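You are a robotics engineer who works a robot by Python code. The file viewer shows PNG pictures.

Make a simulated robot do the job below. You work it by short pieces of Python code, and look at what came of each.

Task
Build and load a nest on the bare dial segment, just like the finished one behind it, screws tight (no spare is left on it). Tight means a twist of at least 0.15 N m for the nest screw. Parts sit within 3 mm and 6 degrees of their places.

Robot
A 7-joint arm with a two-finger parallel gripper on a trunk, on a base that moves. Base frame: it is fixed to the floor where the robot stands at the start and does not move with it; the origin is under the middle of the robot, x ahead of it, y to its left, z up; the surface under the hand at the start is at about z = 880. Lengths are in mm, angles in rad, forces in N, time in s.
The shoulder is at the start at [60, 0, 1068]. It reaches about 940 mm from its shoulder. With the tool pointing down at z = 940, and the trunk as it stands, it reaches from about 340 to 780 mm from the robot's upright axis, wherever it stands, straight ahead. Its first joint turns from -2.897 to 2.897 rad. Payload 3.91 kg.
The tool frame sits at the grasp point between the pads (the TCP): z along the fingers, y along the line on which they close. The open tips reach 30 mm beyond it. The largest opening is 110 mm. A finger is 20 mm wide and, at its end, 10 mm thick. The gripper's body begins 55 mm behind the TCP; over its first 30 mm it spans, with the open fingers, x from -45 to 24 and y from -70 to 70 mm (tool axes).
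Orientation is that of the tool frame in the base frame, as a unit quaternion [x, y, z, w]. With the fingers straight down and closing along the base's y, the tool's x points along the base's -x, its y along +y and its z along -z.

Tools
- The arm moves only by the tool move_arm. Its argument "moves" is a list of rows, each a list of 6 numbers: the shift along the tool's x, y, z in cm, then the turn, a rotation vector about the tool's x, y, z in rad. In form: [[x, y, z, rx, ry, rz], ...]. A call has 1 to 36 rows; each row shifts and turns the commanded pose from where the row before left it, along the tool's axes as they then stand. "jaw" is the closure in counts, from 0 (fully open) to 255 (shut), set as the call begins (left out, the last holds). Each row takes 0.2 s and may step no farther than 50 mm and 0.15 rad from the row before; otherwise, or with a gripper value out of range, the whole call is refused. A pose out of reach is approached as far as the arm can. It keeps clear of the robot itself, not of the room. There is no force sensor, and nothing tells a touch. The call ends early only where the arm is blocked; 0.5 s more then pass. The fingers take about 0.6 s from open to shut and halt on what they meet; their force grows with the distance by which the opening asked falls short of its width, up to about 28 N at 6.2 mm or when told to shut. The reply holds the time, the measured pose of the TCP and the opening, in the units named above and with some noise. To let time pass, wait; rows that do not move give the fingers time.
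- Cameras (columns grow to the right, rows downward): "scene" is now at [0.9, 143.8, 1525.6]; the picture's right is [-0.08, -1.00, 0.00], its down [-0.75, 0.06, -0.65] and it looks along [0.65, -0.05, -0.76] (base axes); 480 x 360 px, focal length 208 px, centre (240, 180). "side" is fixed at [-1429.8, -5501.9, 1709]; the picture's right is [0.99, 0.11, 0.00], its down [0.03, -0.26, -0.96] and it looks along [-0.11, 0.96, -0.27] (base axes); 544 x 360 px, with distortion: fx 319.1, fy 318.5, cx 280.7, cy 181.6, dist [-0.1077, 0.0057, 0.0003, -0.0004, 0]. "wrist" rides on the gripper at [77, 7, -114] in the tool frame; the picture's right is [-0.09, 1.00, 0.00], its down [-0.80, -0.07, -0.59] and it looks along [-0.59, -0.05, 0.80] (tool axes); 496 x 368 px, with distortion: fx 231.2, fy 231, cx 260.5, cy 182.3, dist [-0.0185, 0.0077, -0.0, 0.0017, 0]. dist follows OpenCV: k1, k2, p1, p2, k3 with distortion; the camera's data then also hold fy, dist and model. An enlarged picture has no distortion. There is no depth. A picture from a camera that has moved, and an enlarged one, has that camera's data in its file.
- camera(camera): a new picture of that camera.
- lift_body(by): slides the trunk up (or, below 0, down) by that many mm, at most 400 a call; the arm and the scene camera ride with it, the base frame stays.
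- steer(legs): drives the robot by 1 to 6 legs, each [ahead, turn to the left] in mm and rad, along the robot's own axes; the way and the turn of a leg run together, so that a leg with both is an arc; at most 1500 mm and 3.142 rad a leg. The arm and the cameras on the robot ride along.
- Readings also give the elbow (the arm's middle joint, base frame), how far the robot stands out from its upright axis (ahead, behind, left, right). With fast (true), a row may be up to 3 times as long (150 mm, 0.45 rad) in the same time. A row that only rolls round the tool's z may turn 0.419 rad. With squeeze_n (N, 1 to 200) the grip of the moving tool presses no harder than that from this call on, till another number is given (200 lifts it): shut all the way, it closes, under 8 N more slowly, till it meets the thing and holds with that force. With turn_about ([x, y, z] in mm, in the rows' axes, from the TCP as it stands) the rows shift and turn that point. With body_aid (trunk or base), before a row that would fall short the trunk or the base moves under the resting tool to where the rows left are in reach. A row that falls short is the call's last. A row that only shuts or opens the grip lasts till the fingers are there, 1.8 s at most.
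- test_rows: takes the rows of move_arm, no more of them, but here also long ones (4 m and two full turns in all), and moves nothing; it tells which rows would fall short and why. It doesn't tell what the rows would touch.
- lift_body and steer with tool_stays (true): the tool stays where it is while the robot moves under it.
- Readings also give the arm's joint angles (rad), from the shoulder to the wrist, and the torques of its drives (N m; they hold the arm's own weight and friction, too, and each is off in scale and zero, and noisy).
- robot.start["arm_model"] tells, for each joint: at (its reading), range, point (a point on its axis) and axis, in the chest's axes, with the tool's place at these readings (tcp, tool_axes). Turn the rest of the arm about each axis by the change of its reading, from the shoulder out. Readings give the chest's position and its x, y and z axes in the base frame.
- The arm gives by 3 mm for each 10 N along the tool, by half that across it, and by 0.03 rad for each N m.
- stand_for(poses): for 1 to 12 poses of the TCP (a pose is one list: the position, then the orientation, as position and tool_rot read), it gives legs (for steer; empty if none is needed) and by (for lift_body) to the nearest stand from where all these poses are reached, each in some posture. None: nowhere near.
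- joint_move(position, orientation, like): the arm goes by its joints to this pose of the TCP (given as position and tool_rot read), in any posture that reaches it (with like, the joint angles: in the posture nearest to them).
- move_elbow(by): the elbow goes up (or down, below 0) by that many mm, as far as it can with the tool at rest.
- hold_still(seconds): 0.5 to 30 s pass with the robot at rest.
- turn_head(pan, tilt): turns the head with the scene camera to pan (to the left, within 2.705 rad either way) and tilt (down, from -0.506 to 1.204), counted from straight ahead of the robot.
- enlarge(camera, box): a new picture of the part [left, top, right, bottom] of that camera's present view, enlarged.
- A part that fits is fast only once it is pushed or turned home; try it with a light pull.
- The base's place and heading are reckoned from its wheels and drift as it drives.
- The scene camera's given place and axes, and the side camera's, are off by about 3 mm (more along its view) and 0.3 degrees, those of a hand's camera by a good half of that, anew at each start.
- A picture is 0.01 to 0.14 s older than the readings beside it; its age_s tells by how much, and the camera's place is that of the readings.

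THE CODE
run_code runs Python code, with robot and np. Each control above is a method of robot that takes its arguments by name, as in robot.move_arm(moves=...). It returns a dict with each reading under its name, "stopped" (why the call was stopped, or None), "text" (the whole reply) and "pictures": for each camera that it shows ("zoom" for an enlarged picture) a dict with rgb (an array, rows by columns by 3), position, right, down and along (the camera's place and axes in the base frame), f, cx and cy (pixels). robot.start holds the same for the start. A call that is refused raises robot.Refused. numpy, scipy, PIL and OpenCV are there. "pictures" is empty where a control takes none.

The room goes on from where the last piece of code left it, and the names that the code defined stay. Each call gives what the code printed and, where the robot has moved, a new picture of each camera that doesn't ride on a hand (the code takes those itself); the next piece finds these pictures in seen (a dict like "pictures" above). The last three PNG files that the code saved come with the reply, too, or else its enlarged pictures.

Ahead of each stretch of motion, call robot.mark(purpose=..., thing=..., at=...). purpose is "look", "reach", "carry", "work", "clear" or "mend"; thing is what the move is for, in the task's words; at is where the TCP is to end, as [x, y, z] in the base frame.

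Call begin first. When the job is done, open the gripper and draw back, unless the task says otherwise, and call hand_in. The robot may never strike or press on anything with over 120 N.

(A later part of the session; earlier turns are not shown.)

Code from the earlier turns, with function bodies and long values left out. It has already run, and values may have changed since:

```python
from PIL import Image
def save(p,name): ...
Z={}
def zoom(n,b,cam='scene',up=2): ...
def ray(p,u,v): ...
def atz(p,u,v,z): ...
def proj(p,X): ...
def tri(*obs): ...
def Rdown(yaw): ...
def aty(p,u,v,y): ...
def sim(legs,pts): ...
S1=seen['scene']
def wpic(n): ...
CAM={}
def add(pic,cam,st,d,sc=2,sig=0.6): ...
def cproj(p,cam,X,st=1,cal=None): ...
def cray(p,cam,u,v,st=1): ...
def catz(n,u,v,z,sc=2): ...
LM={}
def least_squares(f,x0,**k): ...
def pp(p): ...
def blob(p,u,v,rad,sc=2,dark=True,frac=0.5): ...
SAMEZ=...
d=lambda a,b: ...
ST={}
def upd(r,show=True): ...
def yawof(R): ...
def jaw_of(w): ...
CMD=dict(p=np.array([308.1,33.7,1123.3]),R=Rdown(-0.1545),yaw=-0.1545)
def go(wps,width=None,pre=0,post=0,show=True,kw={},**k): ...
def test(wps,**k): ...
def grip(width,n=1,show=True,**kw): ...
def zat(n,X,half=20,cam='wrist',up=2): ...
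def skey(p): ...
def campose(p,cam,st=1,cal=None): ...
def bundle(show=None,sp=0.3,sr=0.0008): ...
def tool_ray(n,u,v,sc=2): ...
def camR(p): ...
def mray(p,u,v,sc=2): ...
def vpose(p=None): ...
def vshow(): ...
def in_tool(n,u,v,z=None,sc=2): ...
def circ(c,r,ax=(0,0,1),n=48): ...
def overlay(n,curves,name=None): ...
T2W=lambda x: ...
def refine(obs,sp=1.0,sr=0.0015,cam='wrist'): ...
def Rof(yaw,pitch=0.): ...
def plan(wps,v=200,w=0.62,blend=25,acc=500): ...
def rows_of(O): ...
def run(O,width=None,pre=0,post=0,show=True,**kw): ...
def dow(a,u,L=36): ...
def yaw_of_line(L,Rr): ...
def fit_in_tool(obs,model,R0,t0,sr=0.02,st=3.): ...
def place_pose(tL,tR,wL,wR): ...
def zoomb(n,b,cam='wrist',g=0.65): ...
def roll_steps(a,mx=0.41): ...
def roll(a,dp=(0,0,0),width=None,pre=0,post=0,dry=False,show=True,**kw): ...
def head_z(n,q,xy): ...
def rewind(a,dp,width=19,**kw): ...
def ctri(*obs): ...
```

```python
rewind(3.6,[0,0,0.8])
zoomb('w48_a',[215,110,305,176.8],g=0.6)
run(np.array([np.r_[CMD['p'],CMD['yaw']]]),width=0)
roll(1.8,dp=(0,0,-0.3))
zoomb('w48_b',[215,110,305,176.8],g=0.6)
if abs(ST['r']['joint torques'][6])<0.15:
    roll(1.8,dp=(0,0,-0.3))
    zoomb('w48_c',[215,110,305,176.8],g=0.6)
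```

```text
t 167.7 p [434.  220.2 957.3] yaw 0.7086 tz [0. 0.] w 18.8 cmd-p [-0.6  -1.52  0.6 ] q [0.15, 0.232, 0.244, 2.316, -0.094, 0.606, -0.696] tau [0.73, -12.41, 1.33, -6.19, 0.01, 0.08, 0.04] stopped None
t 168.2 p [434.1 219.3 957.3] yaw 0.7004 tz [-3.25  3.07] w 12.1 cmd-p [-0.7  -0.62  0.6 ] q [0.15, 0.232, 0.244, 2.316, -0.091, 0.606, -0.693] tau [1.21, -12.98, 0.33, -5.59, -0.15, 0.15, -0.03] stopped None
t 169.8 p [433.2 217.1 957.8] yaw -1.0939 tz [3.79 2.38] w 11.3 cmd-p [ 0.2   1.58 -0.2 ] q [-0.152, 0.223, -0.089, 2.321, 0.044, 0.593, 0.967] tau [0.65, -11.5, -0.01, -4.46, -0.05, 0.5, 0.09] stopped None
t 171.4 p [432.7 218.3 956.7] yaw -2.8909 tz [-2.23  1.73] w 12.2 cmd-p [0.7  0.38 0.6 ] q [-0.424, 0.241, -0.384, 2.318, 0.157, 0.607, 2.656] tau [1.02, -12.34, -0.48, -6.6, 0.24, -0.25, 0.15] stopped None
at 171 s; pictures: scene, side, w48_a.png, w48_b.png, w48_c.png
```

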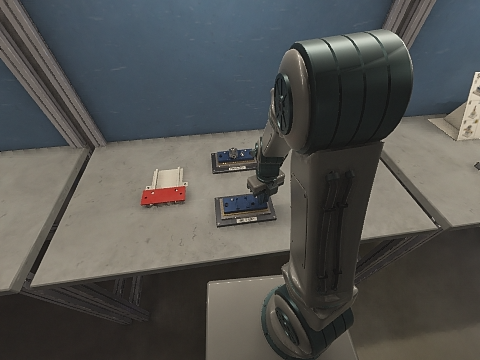

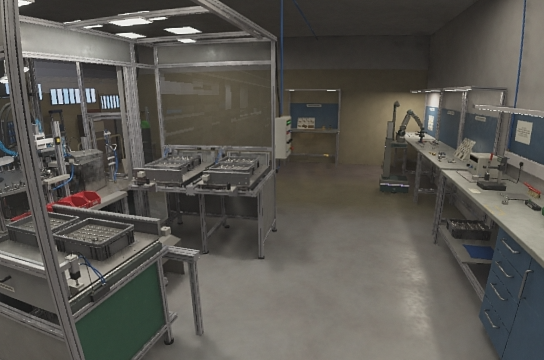

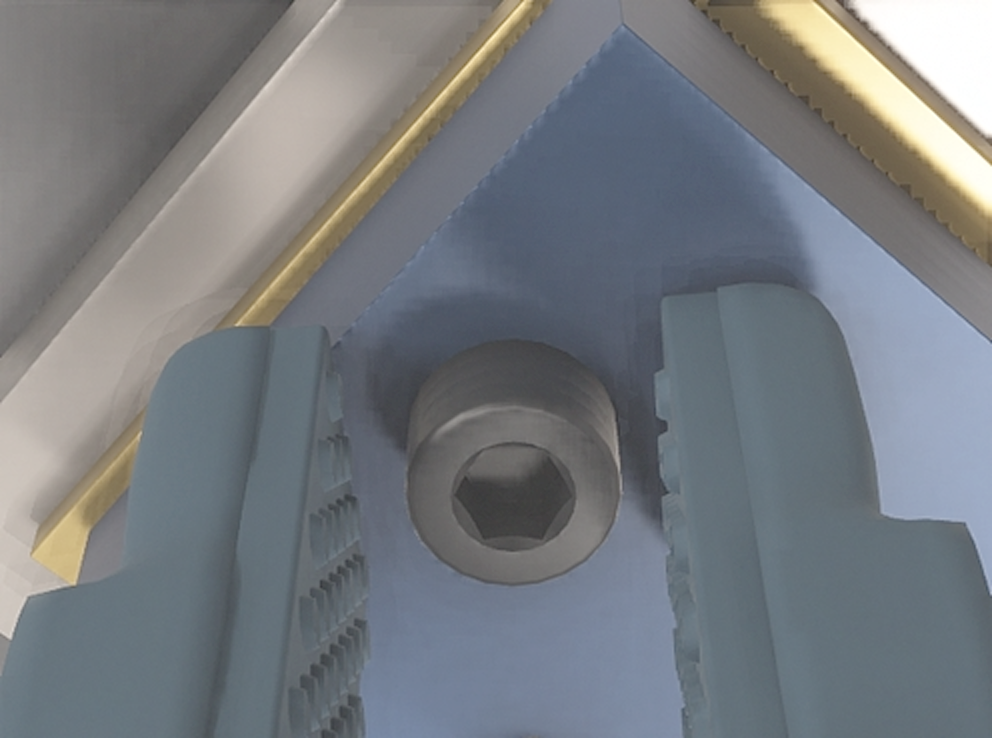

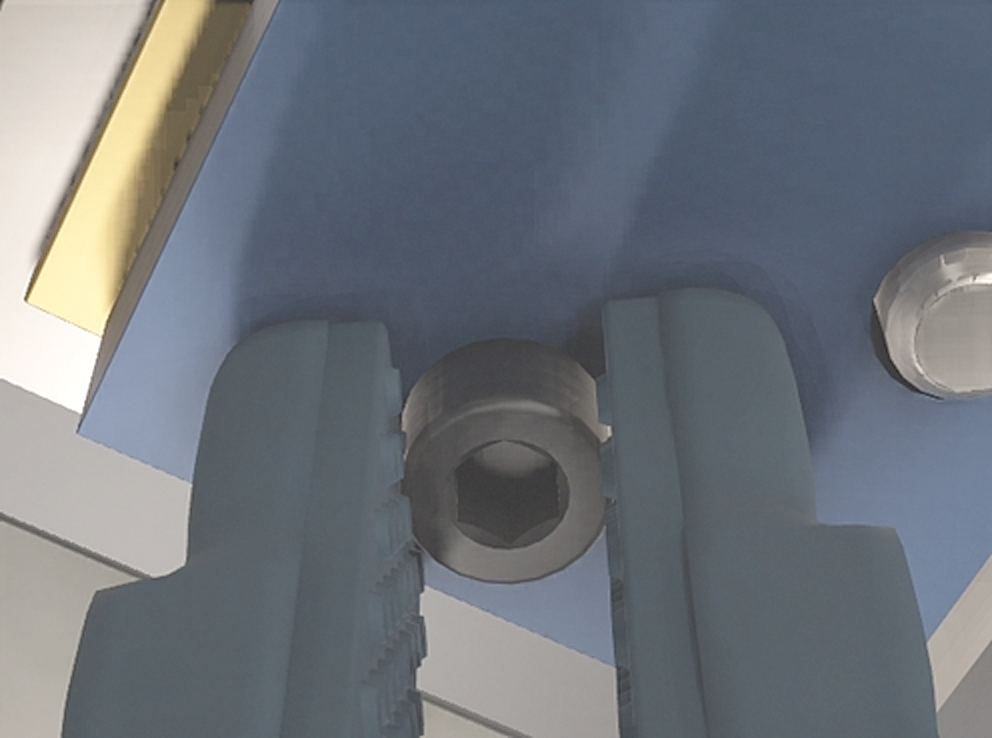

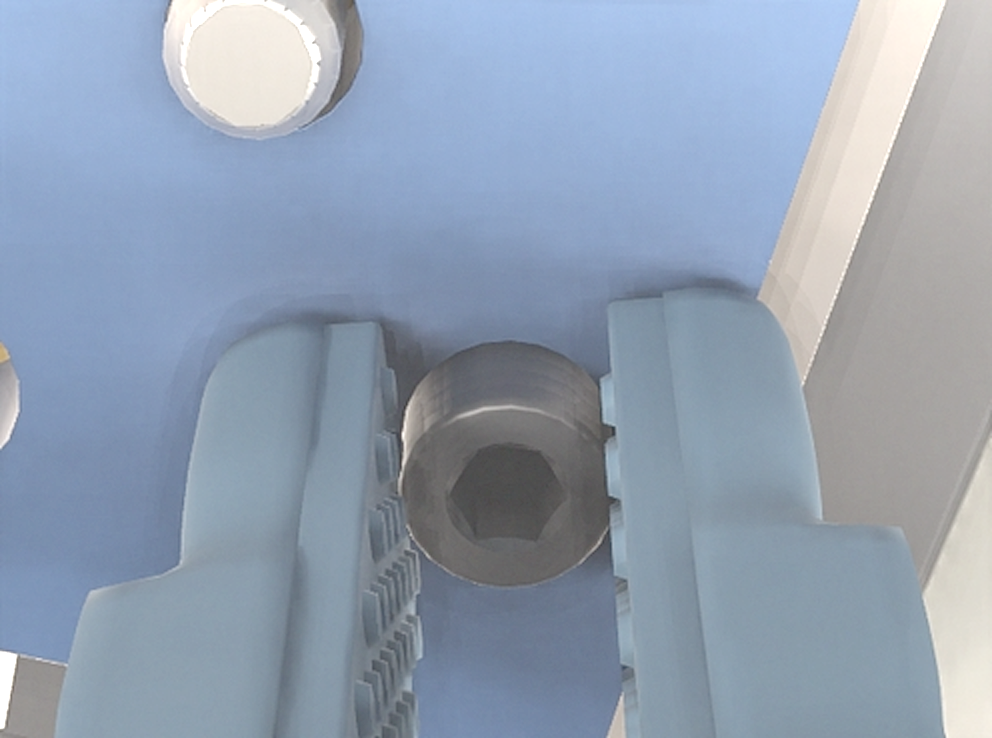

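```python
robot.mark(purpose='clear',thing='second nest screw',at=[435,219,980])
p0=CMD['p'].copy();y0=CMD['yaw']
run(np.array([np.r_[p0+[0,0,h],y0] for h in (0.5,7,18)]),width=21)
V,Rt=vshow()
zoomb('w49_a',[232,103,292,147.5],g=0.6)
robot.mark(purpose='reach',thing='first nest screw',at=[448,346,957])
E=np.array([1.9,0.0,0.6]);tgt=np.r_[LM['hSL'][:2],970]-E;p0=CMD['p'].copy()
O=plan([(p0+[0,0,10],y0+0.6),(tgt+[0,0,14],3.55-0.8),(tgt,3.55)],v=100,w=1.95,acc=250,blend=20)
print(np.abs(np.diff(O,axis=0)).max(0),len(O))
print(robot.test_rows(moves=rows_of(O)[0])['text'])
run(O,post=1,fast=True)
V,Rt=vshow()
zoomb('w50_a',[215,110,305,176.8],g=0.6);zoomb('s50',[216.5,186,276.5,231],'scene',g=0.7)
```

```text
t 172.8 p [432.6 218.5 974.5] yaw -2.8949 tz [-6.2   1.25] w 21.3 cmd-p [0.8  0.18 0.8 ] q [-0.438, 0.197, -0.4, 2.302, 0.124, 0.665, 2.688] tau [0.44, -11.56, 0.45, -6.2, 0.19, -0.09, -0.03] stopped None
V [434.77 218.02 974.19] tip [434.69 218.01 944.19] yaw -2.8939 tz [-2.8  -0.48] V-cmd [ 1.37 -0.65 -1.11] V-read [ 2.17 -0.48 -0.31]
[0.94 9.61 5.37 0.38 0.  ] 19
every row is in reach
t 177.1 p [446.  347.  968.9] yaw -2.7288 tz [-1.96 -0.41] w 21.3 cmd-p [-0.12 -0.72  0.5 ] q [0.229, 0.319, 0.74, 2.232, -0.335, 0.698, -2.964] tau [-0.09, -12.79, 2.07, -6.35, 0.14, 0.0, 0.06] stopped None
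V [446.89 347.07 969.12] tip [446.88 347.03 939.12] yaw -2.7318 tz [-0.29 -1.41] V-cmd [ 1.01  0.8  -0.28] V-read [0.89 0.07 0.22]
at 177 s; pictures: scene, side, w49_a.png, w50_a.png, s50.png
```

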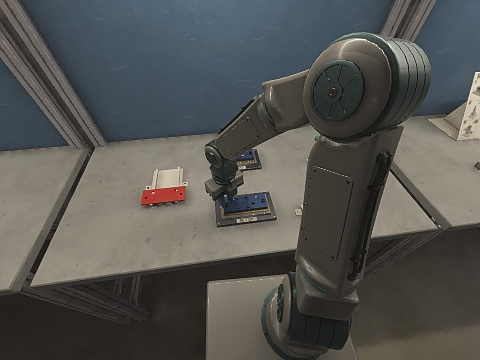

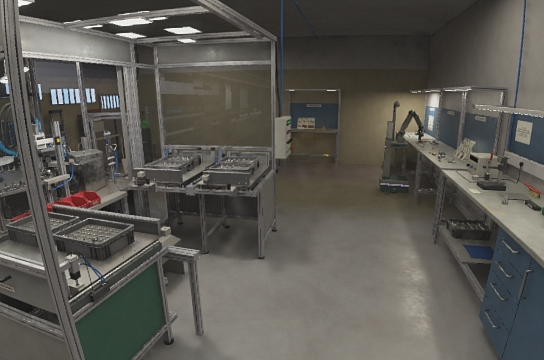

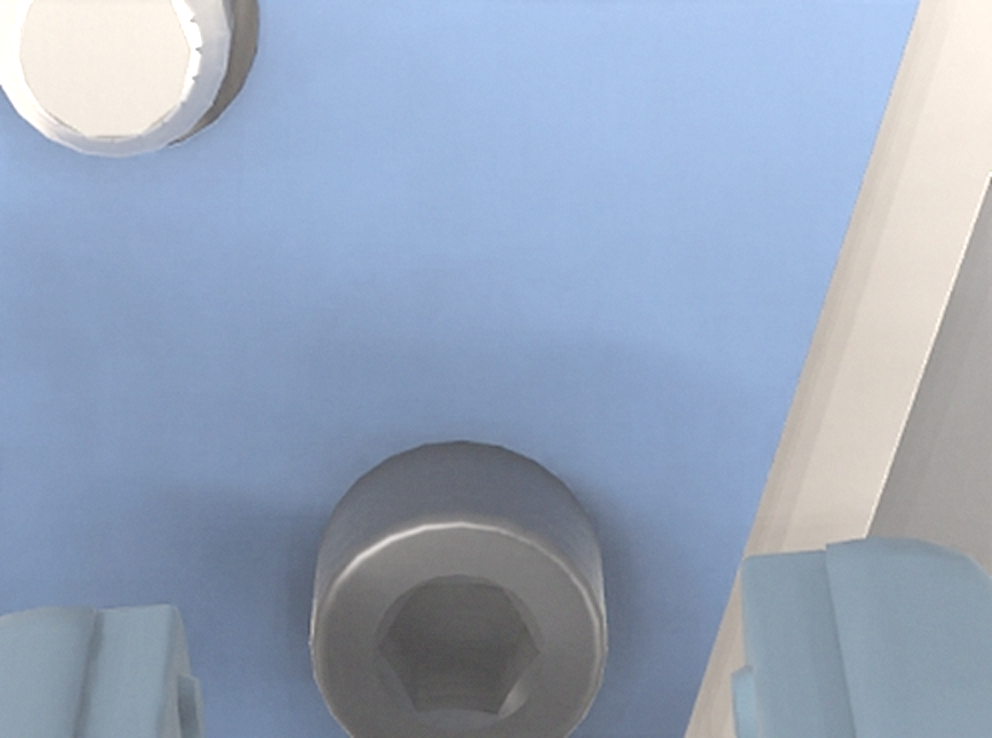

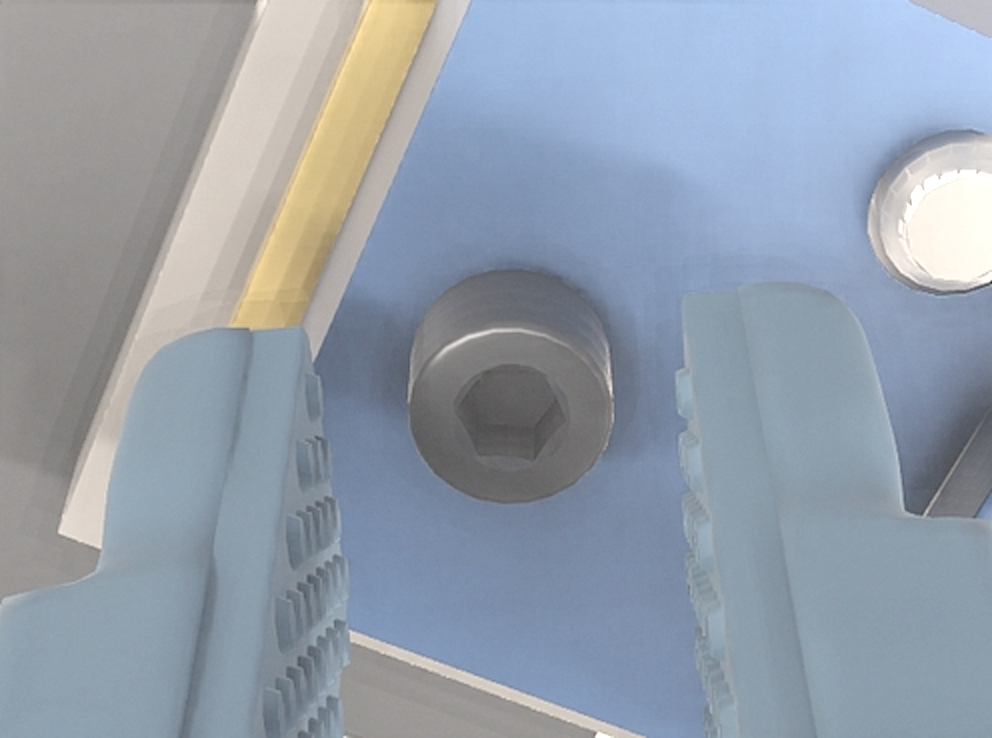

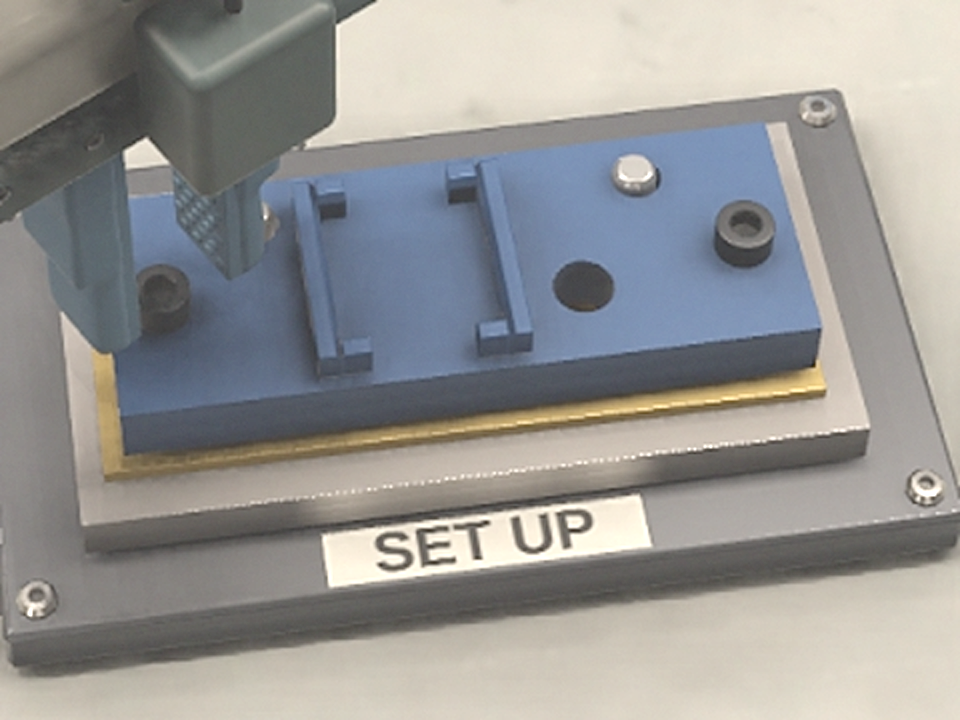

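```python
t=in_tool('w50_a',511,415,V[2]-935.0);print(t,'heads',head_z('s50',(745,223),LM['hSR']),head_z('s50',(161,288),LM['hSL']))
dv=Rt.apply([t[0],t[1],0]);dv[2]=-11.0
go([(CMD['p']+dv,CMD['yaw'])],v=60,acc=200,show=False)
robot.mark(purpose='work',thing='first nest screw',at=[448,346,957])
roll(6.4,dry=True)
roll(6.4,dp=(0,0,-1.1),width=0,pre=1)
zoomb('w51_a',[215,110,305,176.8],g=0.6)
robot.mark(purpose='clear',thing='first nest screw',at=[448,346,980])
p0=CMD['p'].copy();y0=CMD['yaw']
run(np.array([np.r_[p0+[0,0,h],y0] for h in (0.5,7,18)]),width=30)
V,Rt=vshow()
zoomb('w52_a',[225,110,295,162],g=0.6);zoomb('s52',[300,122,352,172],'scene',g=0.8)
```

```text
[ 0.47  0.18 34.12] heads (np.float64(933.5266781304427), array([0.09, 0.19])) (np.float64(935.1816825317686), array([-0.02, -0.17]))
every row is in reach
t 182.3 p [445.1 346.3 955.2] yaw -2.8465 tz [-1.39 -4.25] w 12.1 cmd-p [ 1.28 -0.    2.1 ] q [-0.892, 0.312, -0.531, 2.244, 0.26, 0.644, 2.866] tau [0.84, -12.47, -1.44, -5.09, -0.18, -0.02, 0.01] stopped None
t 183.7 p [446.2 345.7 973.7] yaw -2.8485 tz [-1.69 -2.27] w 30.1 cmd-p [0.18 0.6  1.6 ] q [-0.913, 0.272, -0.552, 2.231, 0.22, 0.691, 2.902] tau [0.12, -12.25, -0.13, -6.68, 0.1, -0.02, -0.05] stopped None
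V [446.59 344.9  973.32] tip [446.51 344.79 943.32] yaw -2.8497 tz [-2.63 -3.47] V-cmd [ 0.21 -1.4  -1.98] V-read [ 0.39 -0.8  -0.38]
at 184 s; pictures: scene, side, w51_a.png, w52_a.png, s52.png
```

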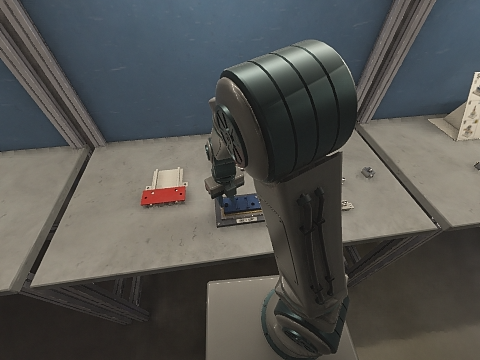

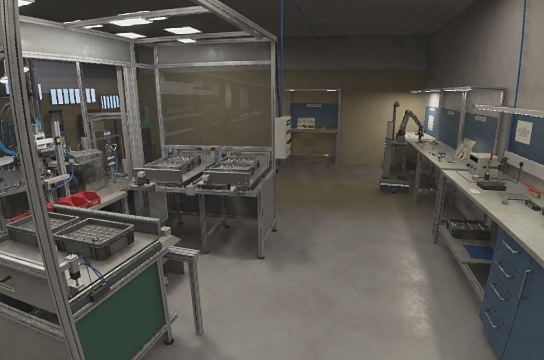

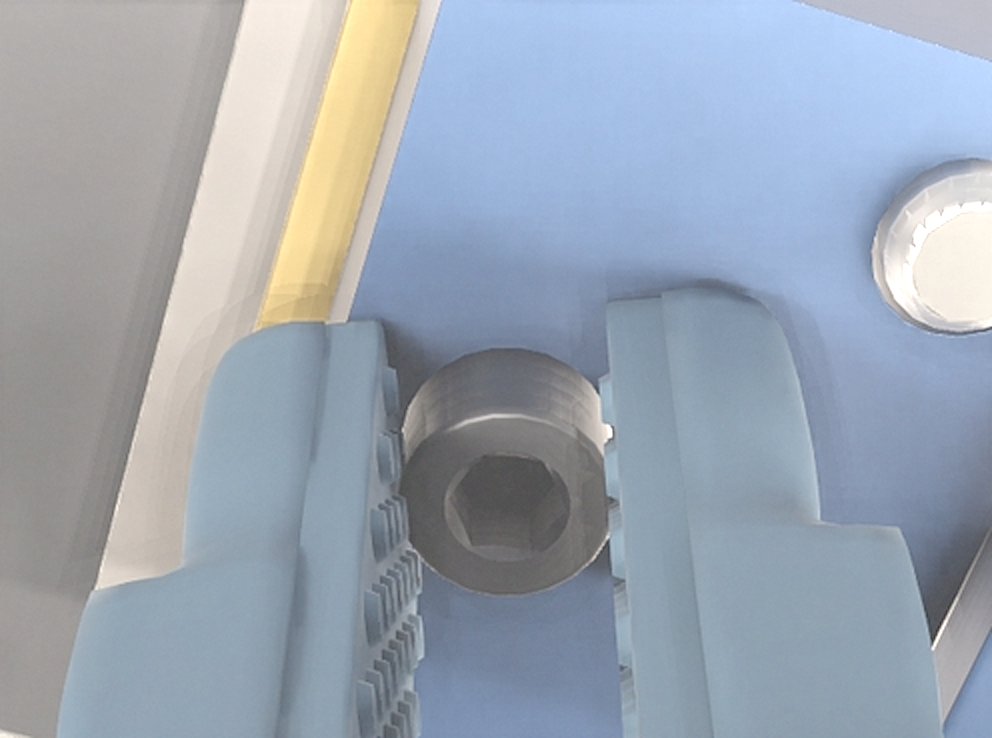

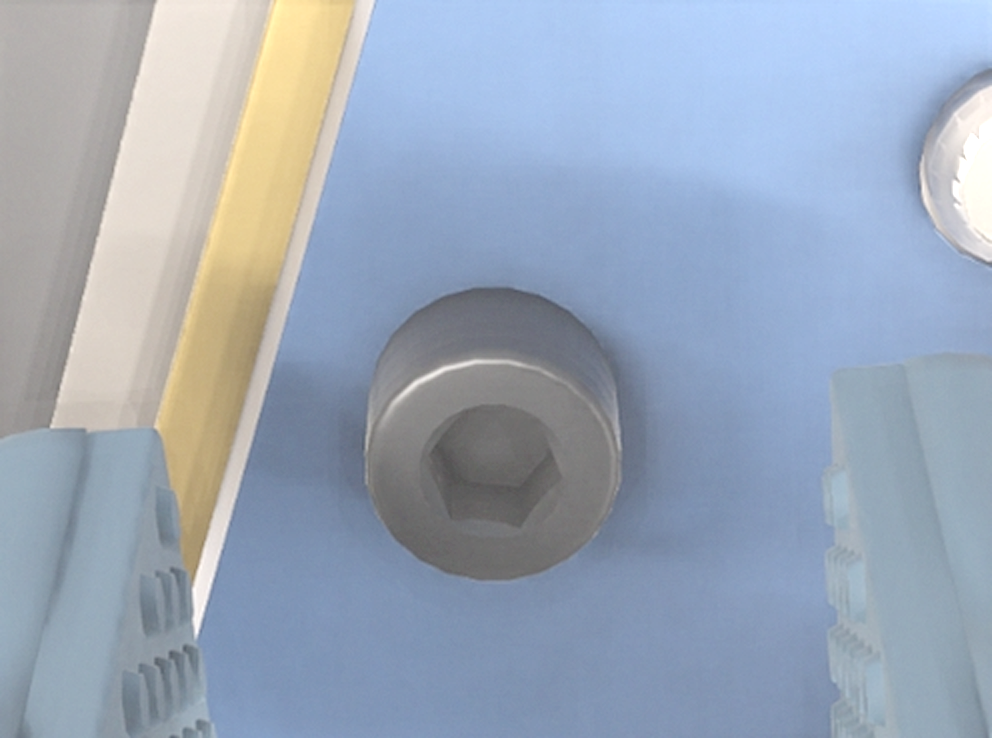

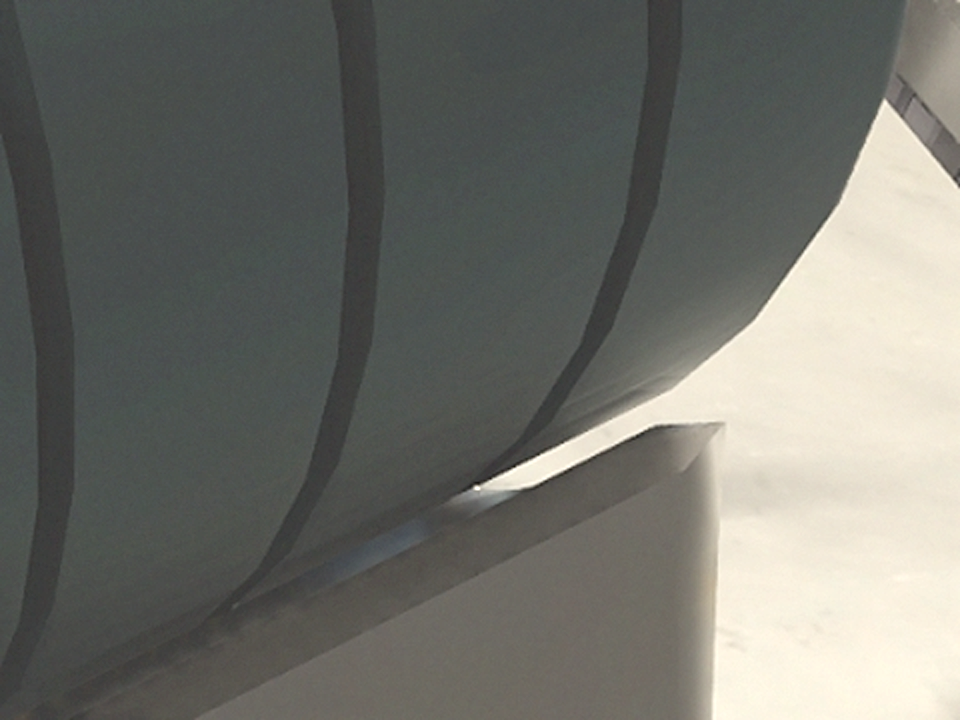

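```python
CAM['key']=('scene',0)
b1=catz('key',178,333,880.5,1);b2=catz('key',262,333,880.5,1)
def hz1(n,q,xy): return head_z(n,(q[0]*2,q[1]*2),xy)
print(b1,b2,hz1('key',(189,276),b1),hz1('key',(273,277),b2))
zh=hz1('key',(189,276),b1)[0]
hole=catz('key',227,247,zh,1);print('hole',hole,[catz('key',*q,zh,1) for q in [(181,219),(263,220),(189,276),(273,277)]])
zc=hz1('key',(254,127),hole);print('handle',zc,catz('key',166,127,zc[0],1),catz('key',342,128,zc[0],1),'neck',hz1('key',(245,172),hole))
print('thick',np.linalg.norm(catz('key',254,104,zc[0],1)-catz('key',254,150,zc[0],1)))
Z['S1']=S1;CAM['S1']=('scene',1)
print(ctri(('key',(508,254)),('S1',(649,277))))
Image.fromarray(S1['rgb'][125:170,300:350]).resize((1000,900),Image.BICUBIC).save('k1.png')
def hex_angle(n,verts,z):
    P=np.array([catz(n,*q,z) for q in verts]);return P
def hexfit(n,c,verts,z):
    C=catz(n,*c,z);a=[np.arctan2(*(catz(n,*q,z)-C)[1::-1]) for q in verts];r=[np.linalg.norm(catz(n,*q,z)-C) for q in verts]
    m=np.angle(np.sum(np.exp(6j*np.array(a))))/6;print('vertex angles mod 60',(np.degrees(a)%60).round(1),'r',np.round(r,2),'mean',np.degrees(m)%60);return m
AL=hexfit('w52_a',(491,468),[(428,456),(562,476),(449,518),(521,528)],933.8)
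AR=hexfit('w49_a',(458,649),[(379,646),(538,653),(414,711),(497,714)],933.5)
print(hexfit('w48_c',(507,495),[(447,494),(569,497),(478,540),(537,541)],933.5),hexfit('w51_a',(506,505),[(453,497),(567,510),(473,547),(532,551)],933.8))
```

```text
[599.98 -73.13 880.5 ] [ 596.39 -118.18  880.5 ] (np.float64(923.2603029702019), array([0.06, 0.16])) (np.float64(922.0856219930796), array([0.63, 1.47]))
hole [619.9  -97.32 923.26] [array([643.23, -77.46, 923.26]), array([ 638.97, -121.06,  923.26]), array([600.04, -72.97, 923.26]), array([ 595.85, -116.22,  923.26])]
handle (np.float64(1003.9704932720106), array([-0.12, -0.32])) [ 623.19  -54.64 1003.97] [ 615.62 -140.46 1003.97] neck (np.float64(975.1943267179346), array([-0.27, -0.71]))
thick 35.36738855469763
[ 627.03 -100.44  997.17]
vertex angles mod 60 [29.6 34.4 34.2 35.8] r [3.26 3.64 3.57 3.74] mean 33.52286865795016
vertex angles mod 60 [36.6 35.9 36.2 37.5] r [3.47 3.52 3.61 3.61] mean 36.55084607154441
vertex angles mod 60 [38.1 37.1 39.8 39. ] r [3.64 3.76 3.62 3.71] mean 38.489510470756684
vertex angles mod 60 [31.9 36.3 37.3 38.1] r [3.23 3.69 3.54 3.58] mean 35.91707333646839
-0.3754288660010609 -0.4203263637949591
at 184 s; pictures: k1.png
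```

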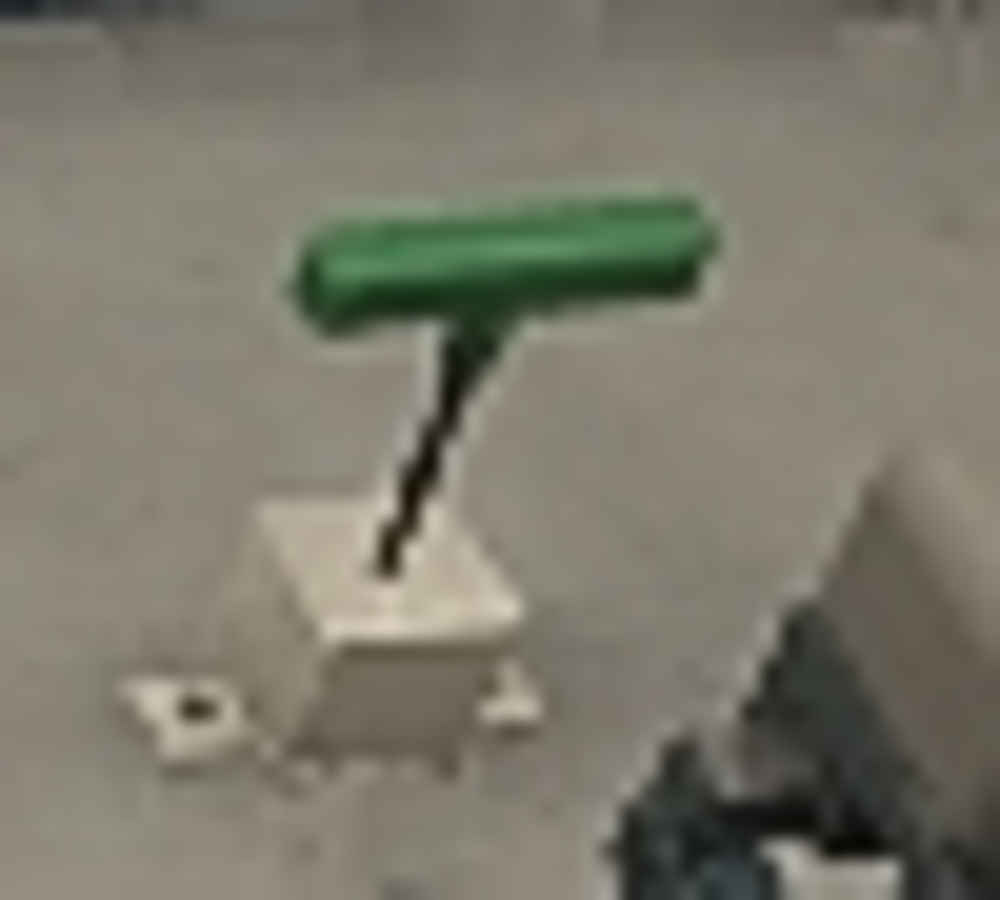

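```python
robot.mark(purpose='reach',thing='hex key',at=[620,-97,1010])
YK=-0.088-np.pi/2;E=np.array([1.8,-0.3,0.0]);tgt=np.array([620.5,-97.8,1062])-E;p0=CMD['p'].copy()
wps=[(p0+[10,-20,95],CMD['yaw']+0.15),(tgt+[0,0,32],YK),(tgt,YK)]
test(wps,blend=[60,30])
go(wps,width=44,blend=[60,30],acc=400,v=220,post=1)
V,Rt=vshow()
wpic('w53');zoomb('w53_a',[165,30,355,171],g=0.8);zoomb('s53',[296,118,356,173],'scene',g=0.8)
```

```text
every row is in reach
t 187.2 p [ 619.7  -98.9 1062.2] yaw -1.6571 tz [1.47 1.35] w 44.0 cmd-p [-1.   1.4 -0.2] q [0.187, 0.796, -0.469, 1.072, 0.34, 1.346, 0.894] tau [0.23, -25.66, -1.88, -8.29, 0.14, -0.04, 0.06] stopped None
V [ 620.27  -99.34 1061.02] tip [ 620.38  -99.3  1031.02] yaw -1.6562 tz [3.66 1.32] V-cmd [ 1.57 -1.84 -0.98] V-read [ 0.57 -0.44 -1.18]
at 187 s; pictures: scene, side, w53.png, w53_a.png, s53.png
```

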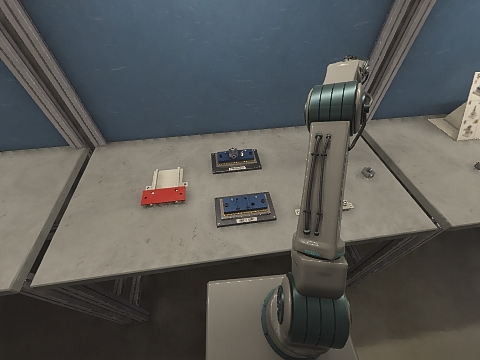

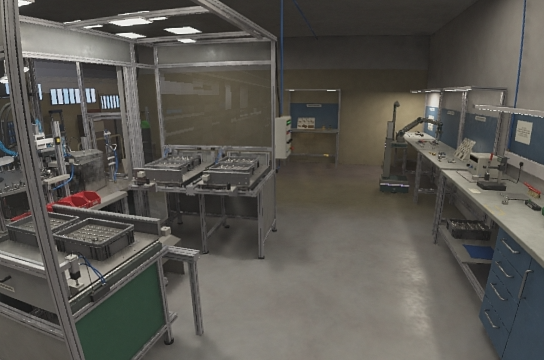

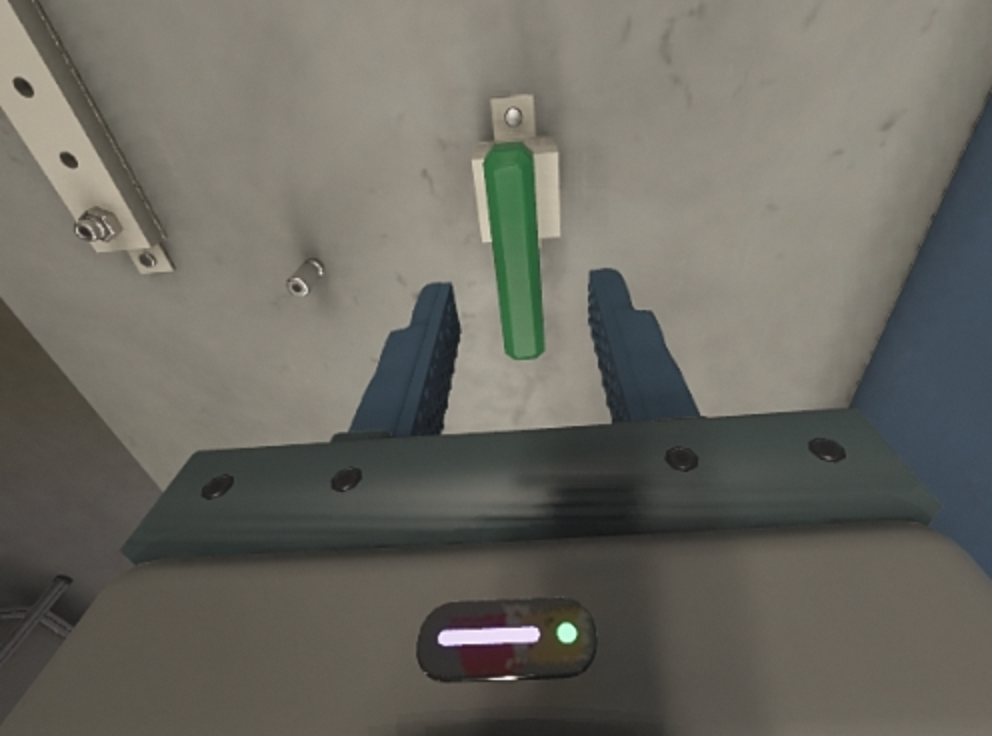

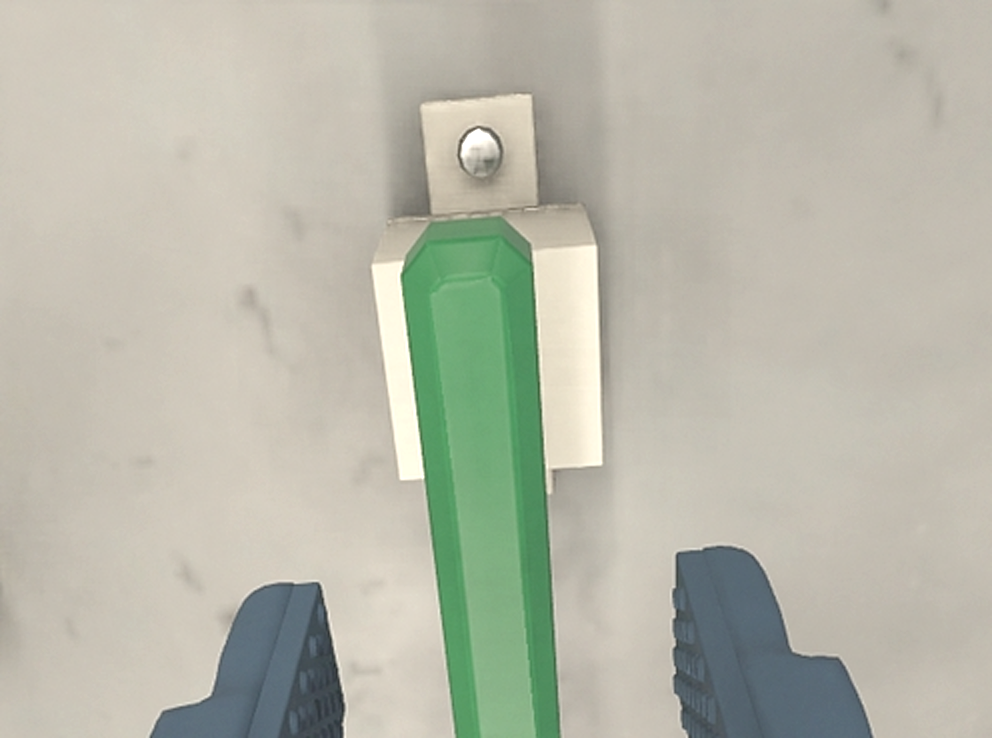

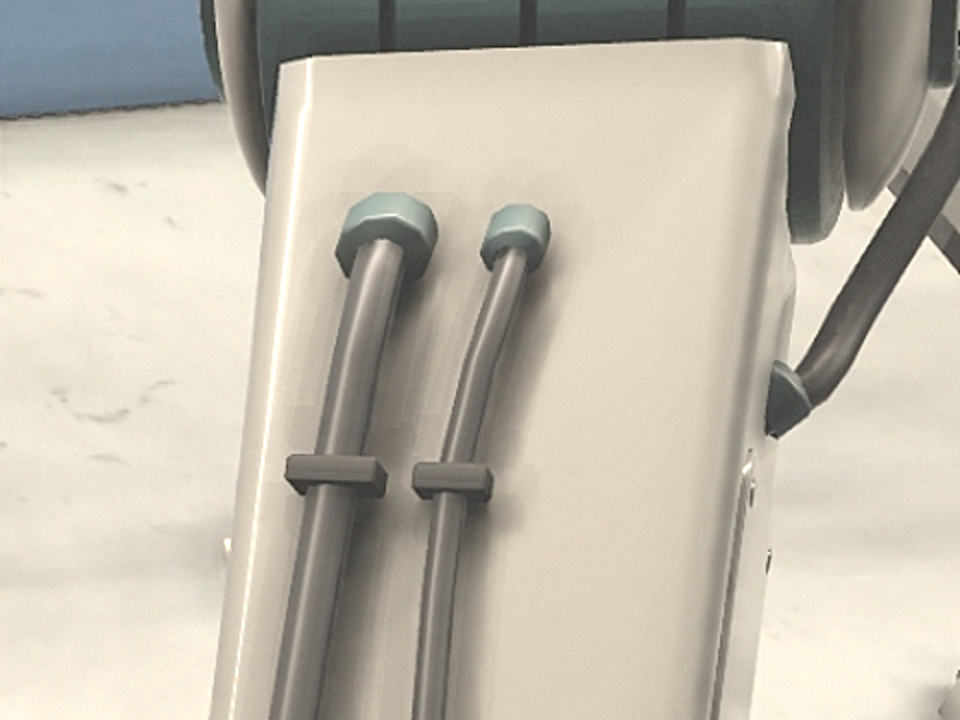

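```python
zoomb('w53_b',[180,62,345,184.4],g=0.8)
im=Z['key']['rgb'][80:200,150:360].astype(float);im=255*(im/im.max())**0.7
Image.fromarray(im.astype(np.uint8)).resize((1050,600),Image.BICUBIC).save('k2.png')
zoomb('w53_c',[0,20,190,161],g=0.8)
```

```text
at 187 s; pictures: w53_b.png, k2.png, w53_c.png
```

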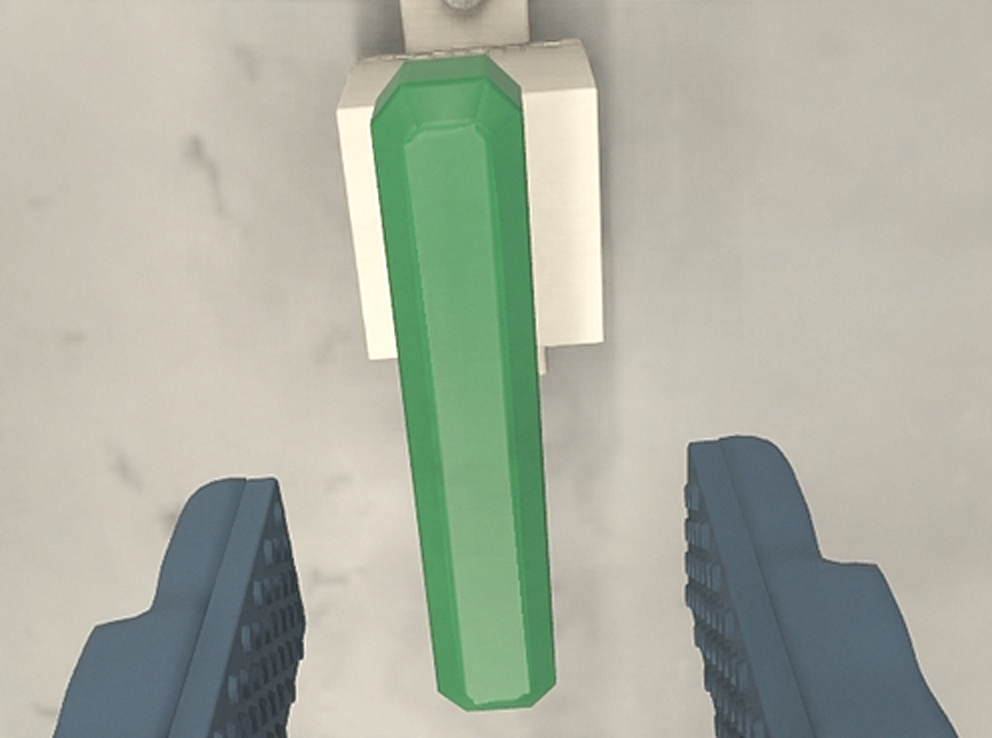

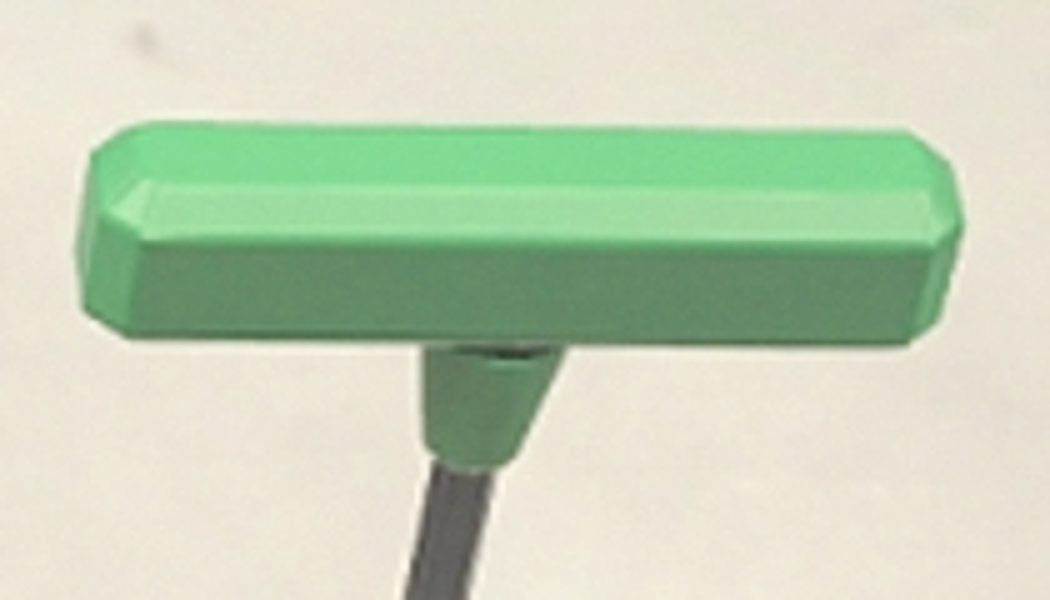

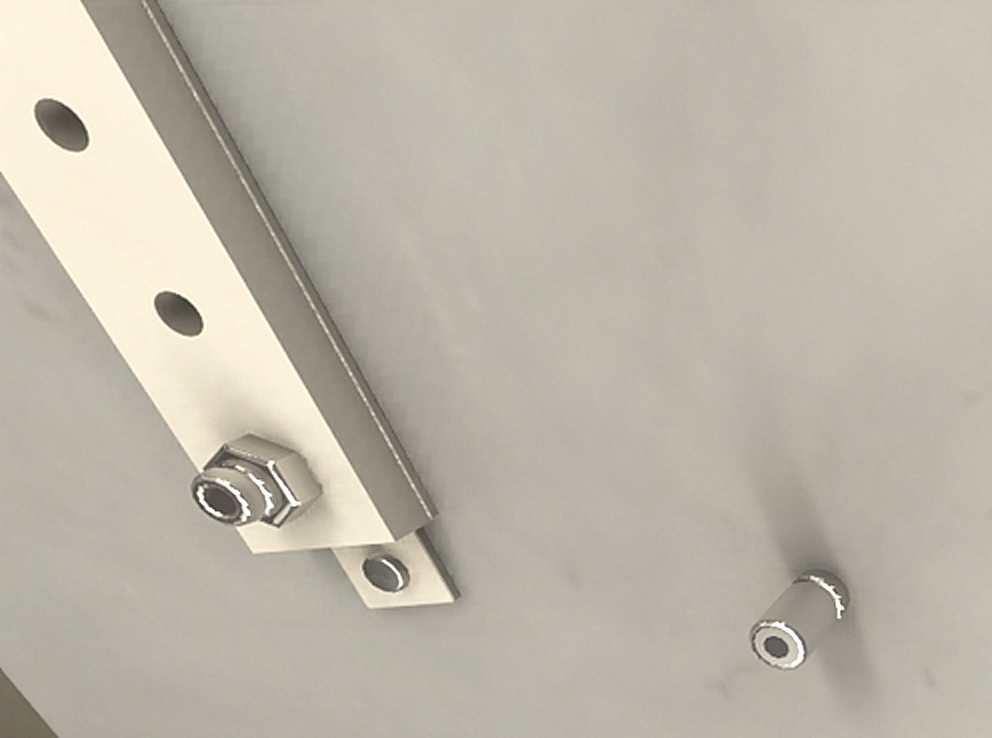

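```python
add('key','scene',0,dict(kyL=(178.4,128),kyR=(335.8,130),hoFL=(189,276),hoBL=(181,219),hoFR=(273,277),hoBR=(263,220),hoRiv=(152.5,297)),sc=1,sig=0.8)
add('w53_b','wrist',1,dict(kyL=(371,123),kyR=(438,691)),sig=1.2)
add('w53_a','wrist',1,dict(hoFL=(372,264),hoBL=(597,244),hoFR=(399,480),hoBR=(602,465),hoRiv=(480,153)),sig=0.7)
add('w53_c','wrist',1,dict(fit=(216,498),rFR=(253,553),rBR=(396,541),ins=(777,647)),sig=0.7)
SAMEZ.append(['hoFL','hoBL','hoFR','hoBR'])
for k in ('kyL','kyR'): LM[k]=np.array([610,-97,1008.])
bundle(['kyL','kyR','hoFL','hoBL','hoFR','hoBR','ins','fit','hSL','hSR'],sp=0.8,sr=0.0012)
zk=(LM['kyL'][2]+LM['kyR'][2])/2
kB1=catz('w53_b',522,107,LM['kyL'][2]);kB2=catz('w53_b',555,684,LM['kyR'][2]);print(kB1,kB2)
print('front face bottom',hz1('key',(176.2,147.4),LM['kyL']),hz1('key',(331.8,149),LM['kyR']))
KC=(LM['kyL']+LM['kyR']+kB1+kB2)/4;HOC=(LM['hoFL']+LM['hoBL']+LM['hoFR']+LM['hoBR'])/4;print(KC,HOC,yaw_of_line(LM['kyL']+kB1,LM['kyR']+kB2))
print('end',catz('w53_b',446,56,zk-13),catz('w53_b',446,81,zk))
V,Rt=vshow()
```

```text
cost 61.051112620661435 757
scene [ 1.44  0.08 -3.48] [-0.49  3.9   1.91] wrist [-0.77 -0.87  2.77] [2.46 0.33 1.73] sd [0.37 0.57 0.74] [1.41 1.01 1.04]
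 st [ 234.5   52.9 1237.4] [0.22 0.62 0.54] [-0.61 -0.17 -0.17]
 st [ 239.3 -168.7 1237.9] [ 0.55 -0.76  0.5 ] [ 0.74 -0.62 -0.19]
 st [ 307.4   81.2 1046.5] [0.29 0.29 0.02] [-0.09  0.09  0.01]
 st [ 312.1   83.7 1088.1] [-0.03 -0.52  0.01] [ 0.3   0.38 -0.34]
 st [ 365.6  -81.5 1077. ] [0.47 0.48 0.01] [-0.18  0.23 -0.03]
 st [ 383.8  254.3 1086.7] [-0.52 -0.34 -0.25] [ 0.22 -0.45  0.5 ]
 st [ 391.4  336.9 1089.7] [-0.66  0.07  0.12] [ 0.13 -0.54  0.82]
 st [ 421.8  -33.2 1006.6] [ 0.01  0.46 -0.58] [-0.23  0.62  0.49]
 st [ 480.   756.4 1073.3] [ 0.56 -0.81 -0.24] [0.29 0.21 0.03]
 st [ 500.6  403.9 1085.3] [-0.26 -0.33  0.78] [-0.09 -0.16  0.23]
 st [ 524.8  347.4 1100.9] [-0.33 -0.16 -0.72] [ 0.26  0.05 -0.  ]
 st [ 633.7  -23.  1174.8] [0.17 0.05 0.61] [-0.01  0.64 -0.97]
 st [ 644.9  477.4 1070.6] [-0.69  0.72 -0.51] [-0.34 -0.23 -0.1 ]
fit [370.91 -72.64 915.78] [0.45 0.45 0.86]
hSL [447.74 346.32 905.75] [0.36 0.38 0.78]
hSR [435.43 218.72 905.76] [0.33 0.34 0.78]
hoBL [643.39 -77.14 923.52] [0.65 0.53 1.05]
hoBR [ 638.98 -120.79  923.53] [0.66 0.61 1.05]
hoFL [600.03 -73.01 923.53] [0.57 0.51 1.05]
hoFR [ 595.61 -116.28  923.54] [0.59 0.58 1.05]
ins [ 473.78 -128.94  911.95] [0.51 0.49 0.92]
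kyL [ 614.84  -58.01 1010.09] [0.59 0.5  1.06]
kyR [ 607.45 -133.79 1010.05] [0.63 0.65 1.04]
bad [('s11_d', 'lF', [-1.2, -2.2]), ('s1_rack', 'rFL', [1.5, -0.3]), ('shims', 'mFL', [-1.1, -2.3]), ('w5_d', 'lN', [0.0, -1.6])]
[ 631.43  -59.23 1010.09] [ 624.03 -135.58 1010.05]
front face bottom (np.float64(998.1133310386317), array([-0.2 , -0.62])) (np.float64(998.2773220487194), array([-0.19, -0.42]))
[ 619.44  -96.65 1010.07] [619.5  -96.8  923.53] -0.09689780998688383
end [623.53 -55.1  997.07] [ 623.76  -55.22 1010.07]
V [ 620.51  -99.87 1060.44] tip [ 620.61  -99.83 1030.44] yaw -1.6550 tz [3.59 1.32] V-cmd [ 1.81 -2.37 -1.56] V-read [ 0.81 -0.97 -1.76]
at 187 s; pictures: none, as the robot has not moved
```

```python
YK=-0.0969-np.pi/2
G=np.r_[KC[:2],984.0]+Rof(YK).apply([9,0,0]);print(G)
E=(V+Rt.apply([0,0,-20])*[1,1,0])-CMD['p'];E[2]=-1
go([(G-E+[0,0,45],YK-0.003),(G-E,YK-0.003)],v=120,acc=300,blend=15,post=1)
V,Rt=vshow();print('shaft in tool',Rt.inv().apply(np.r_[KC[:2],1004.1]-V))
zoomb('w54_a',[165,0,355,141],g=0.8)
```

```text
[620.31 -87.7  984.  ]
t 188.9 p [619.2 -85.1 984.8] yaw -1.6656 tz [0.13 2.82] w 44.0 cmd-p [-0.63 -0.2   0.2 ] q [0.14, 0.841, -0.478, 1.227, 0.387, 1.162, 0.878] tau [-0.04, -26.04, -2.41, -7.67, 0.08, 0.03, 0.02] stopped None
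V [620.51 -85.06 984.34] tip [620.52 -84.98 954.34] yaw -1.6644 tz [0.26 2.69] V-cmd [ 1.94  0.25 -0.66] V-read [ 1.31  0.04 -0.46]
shaft in tool [-11.59   0.01 -19.79]
at 189 s; pictures: scene, side, w54_a.png
```

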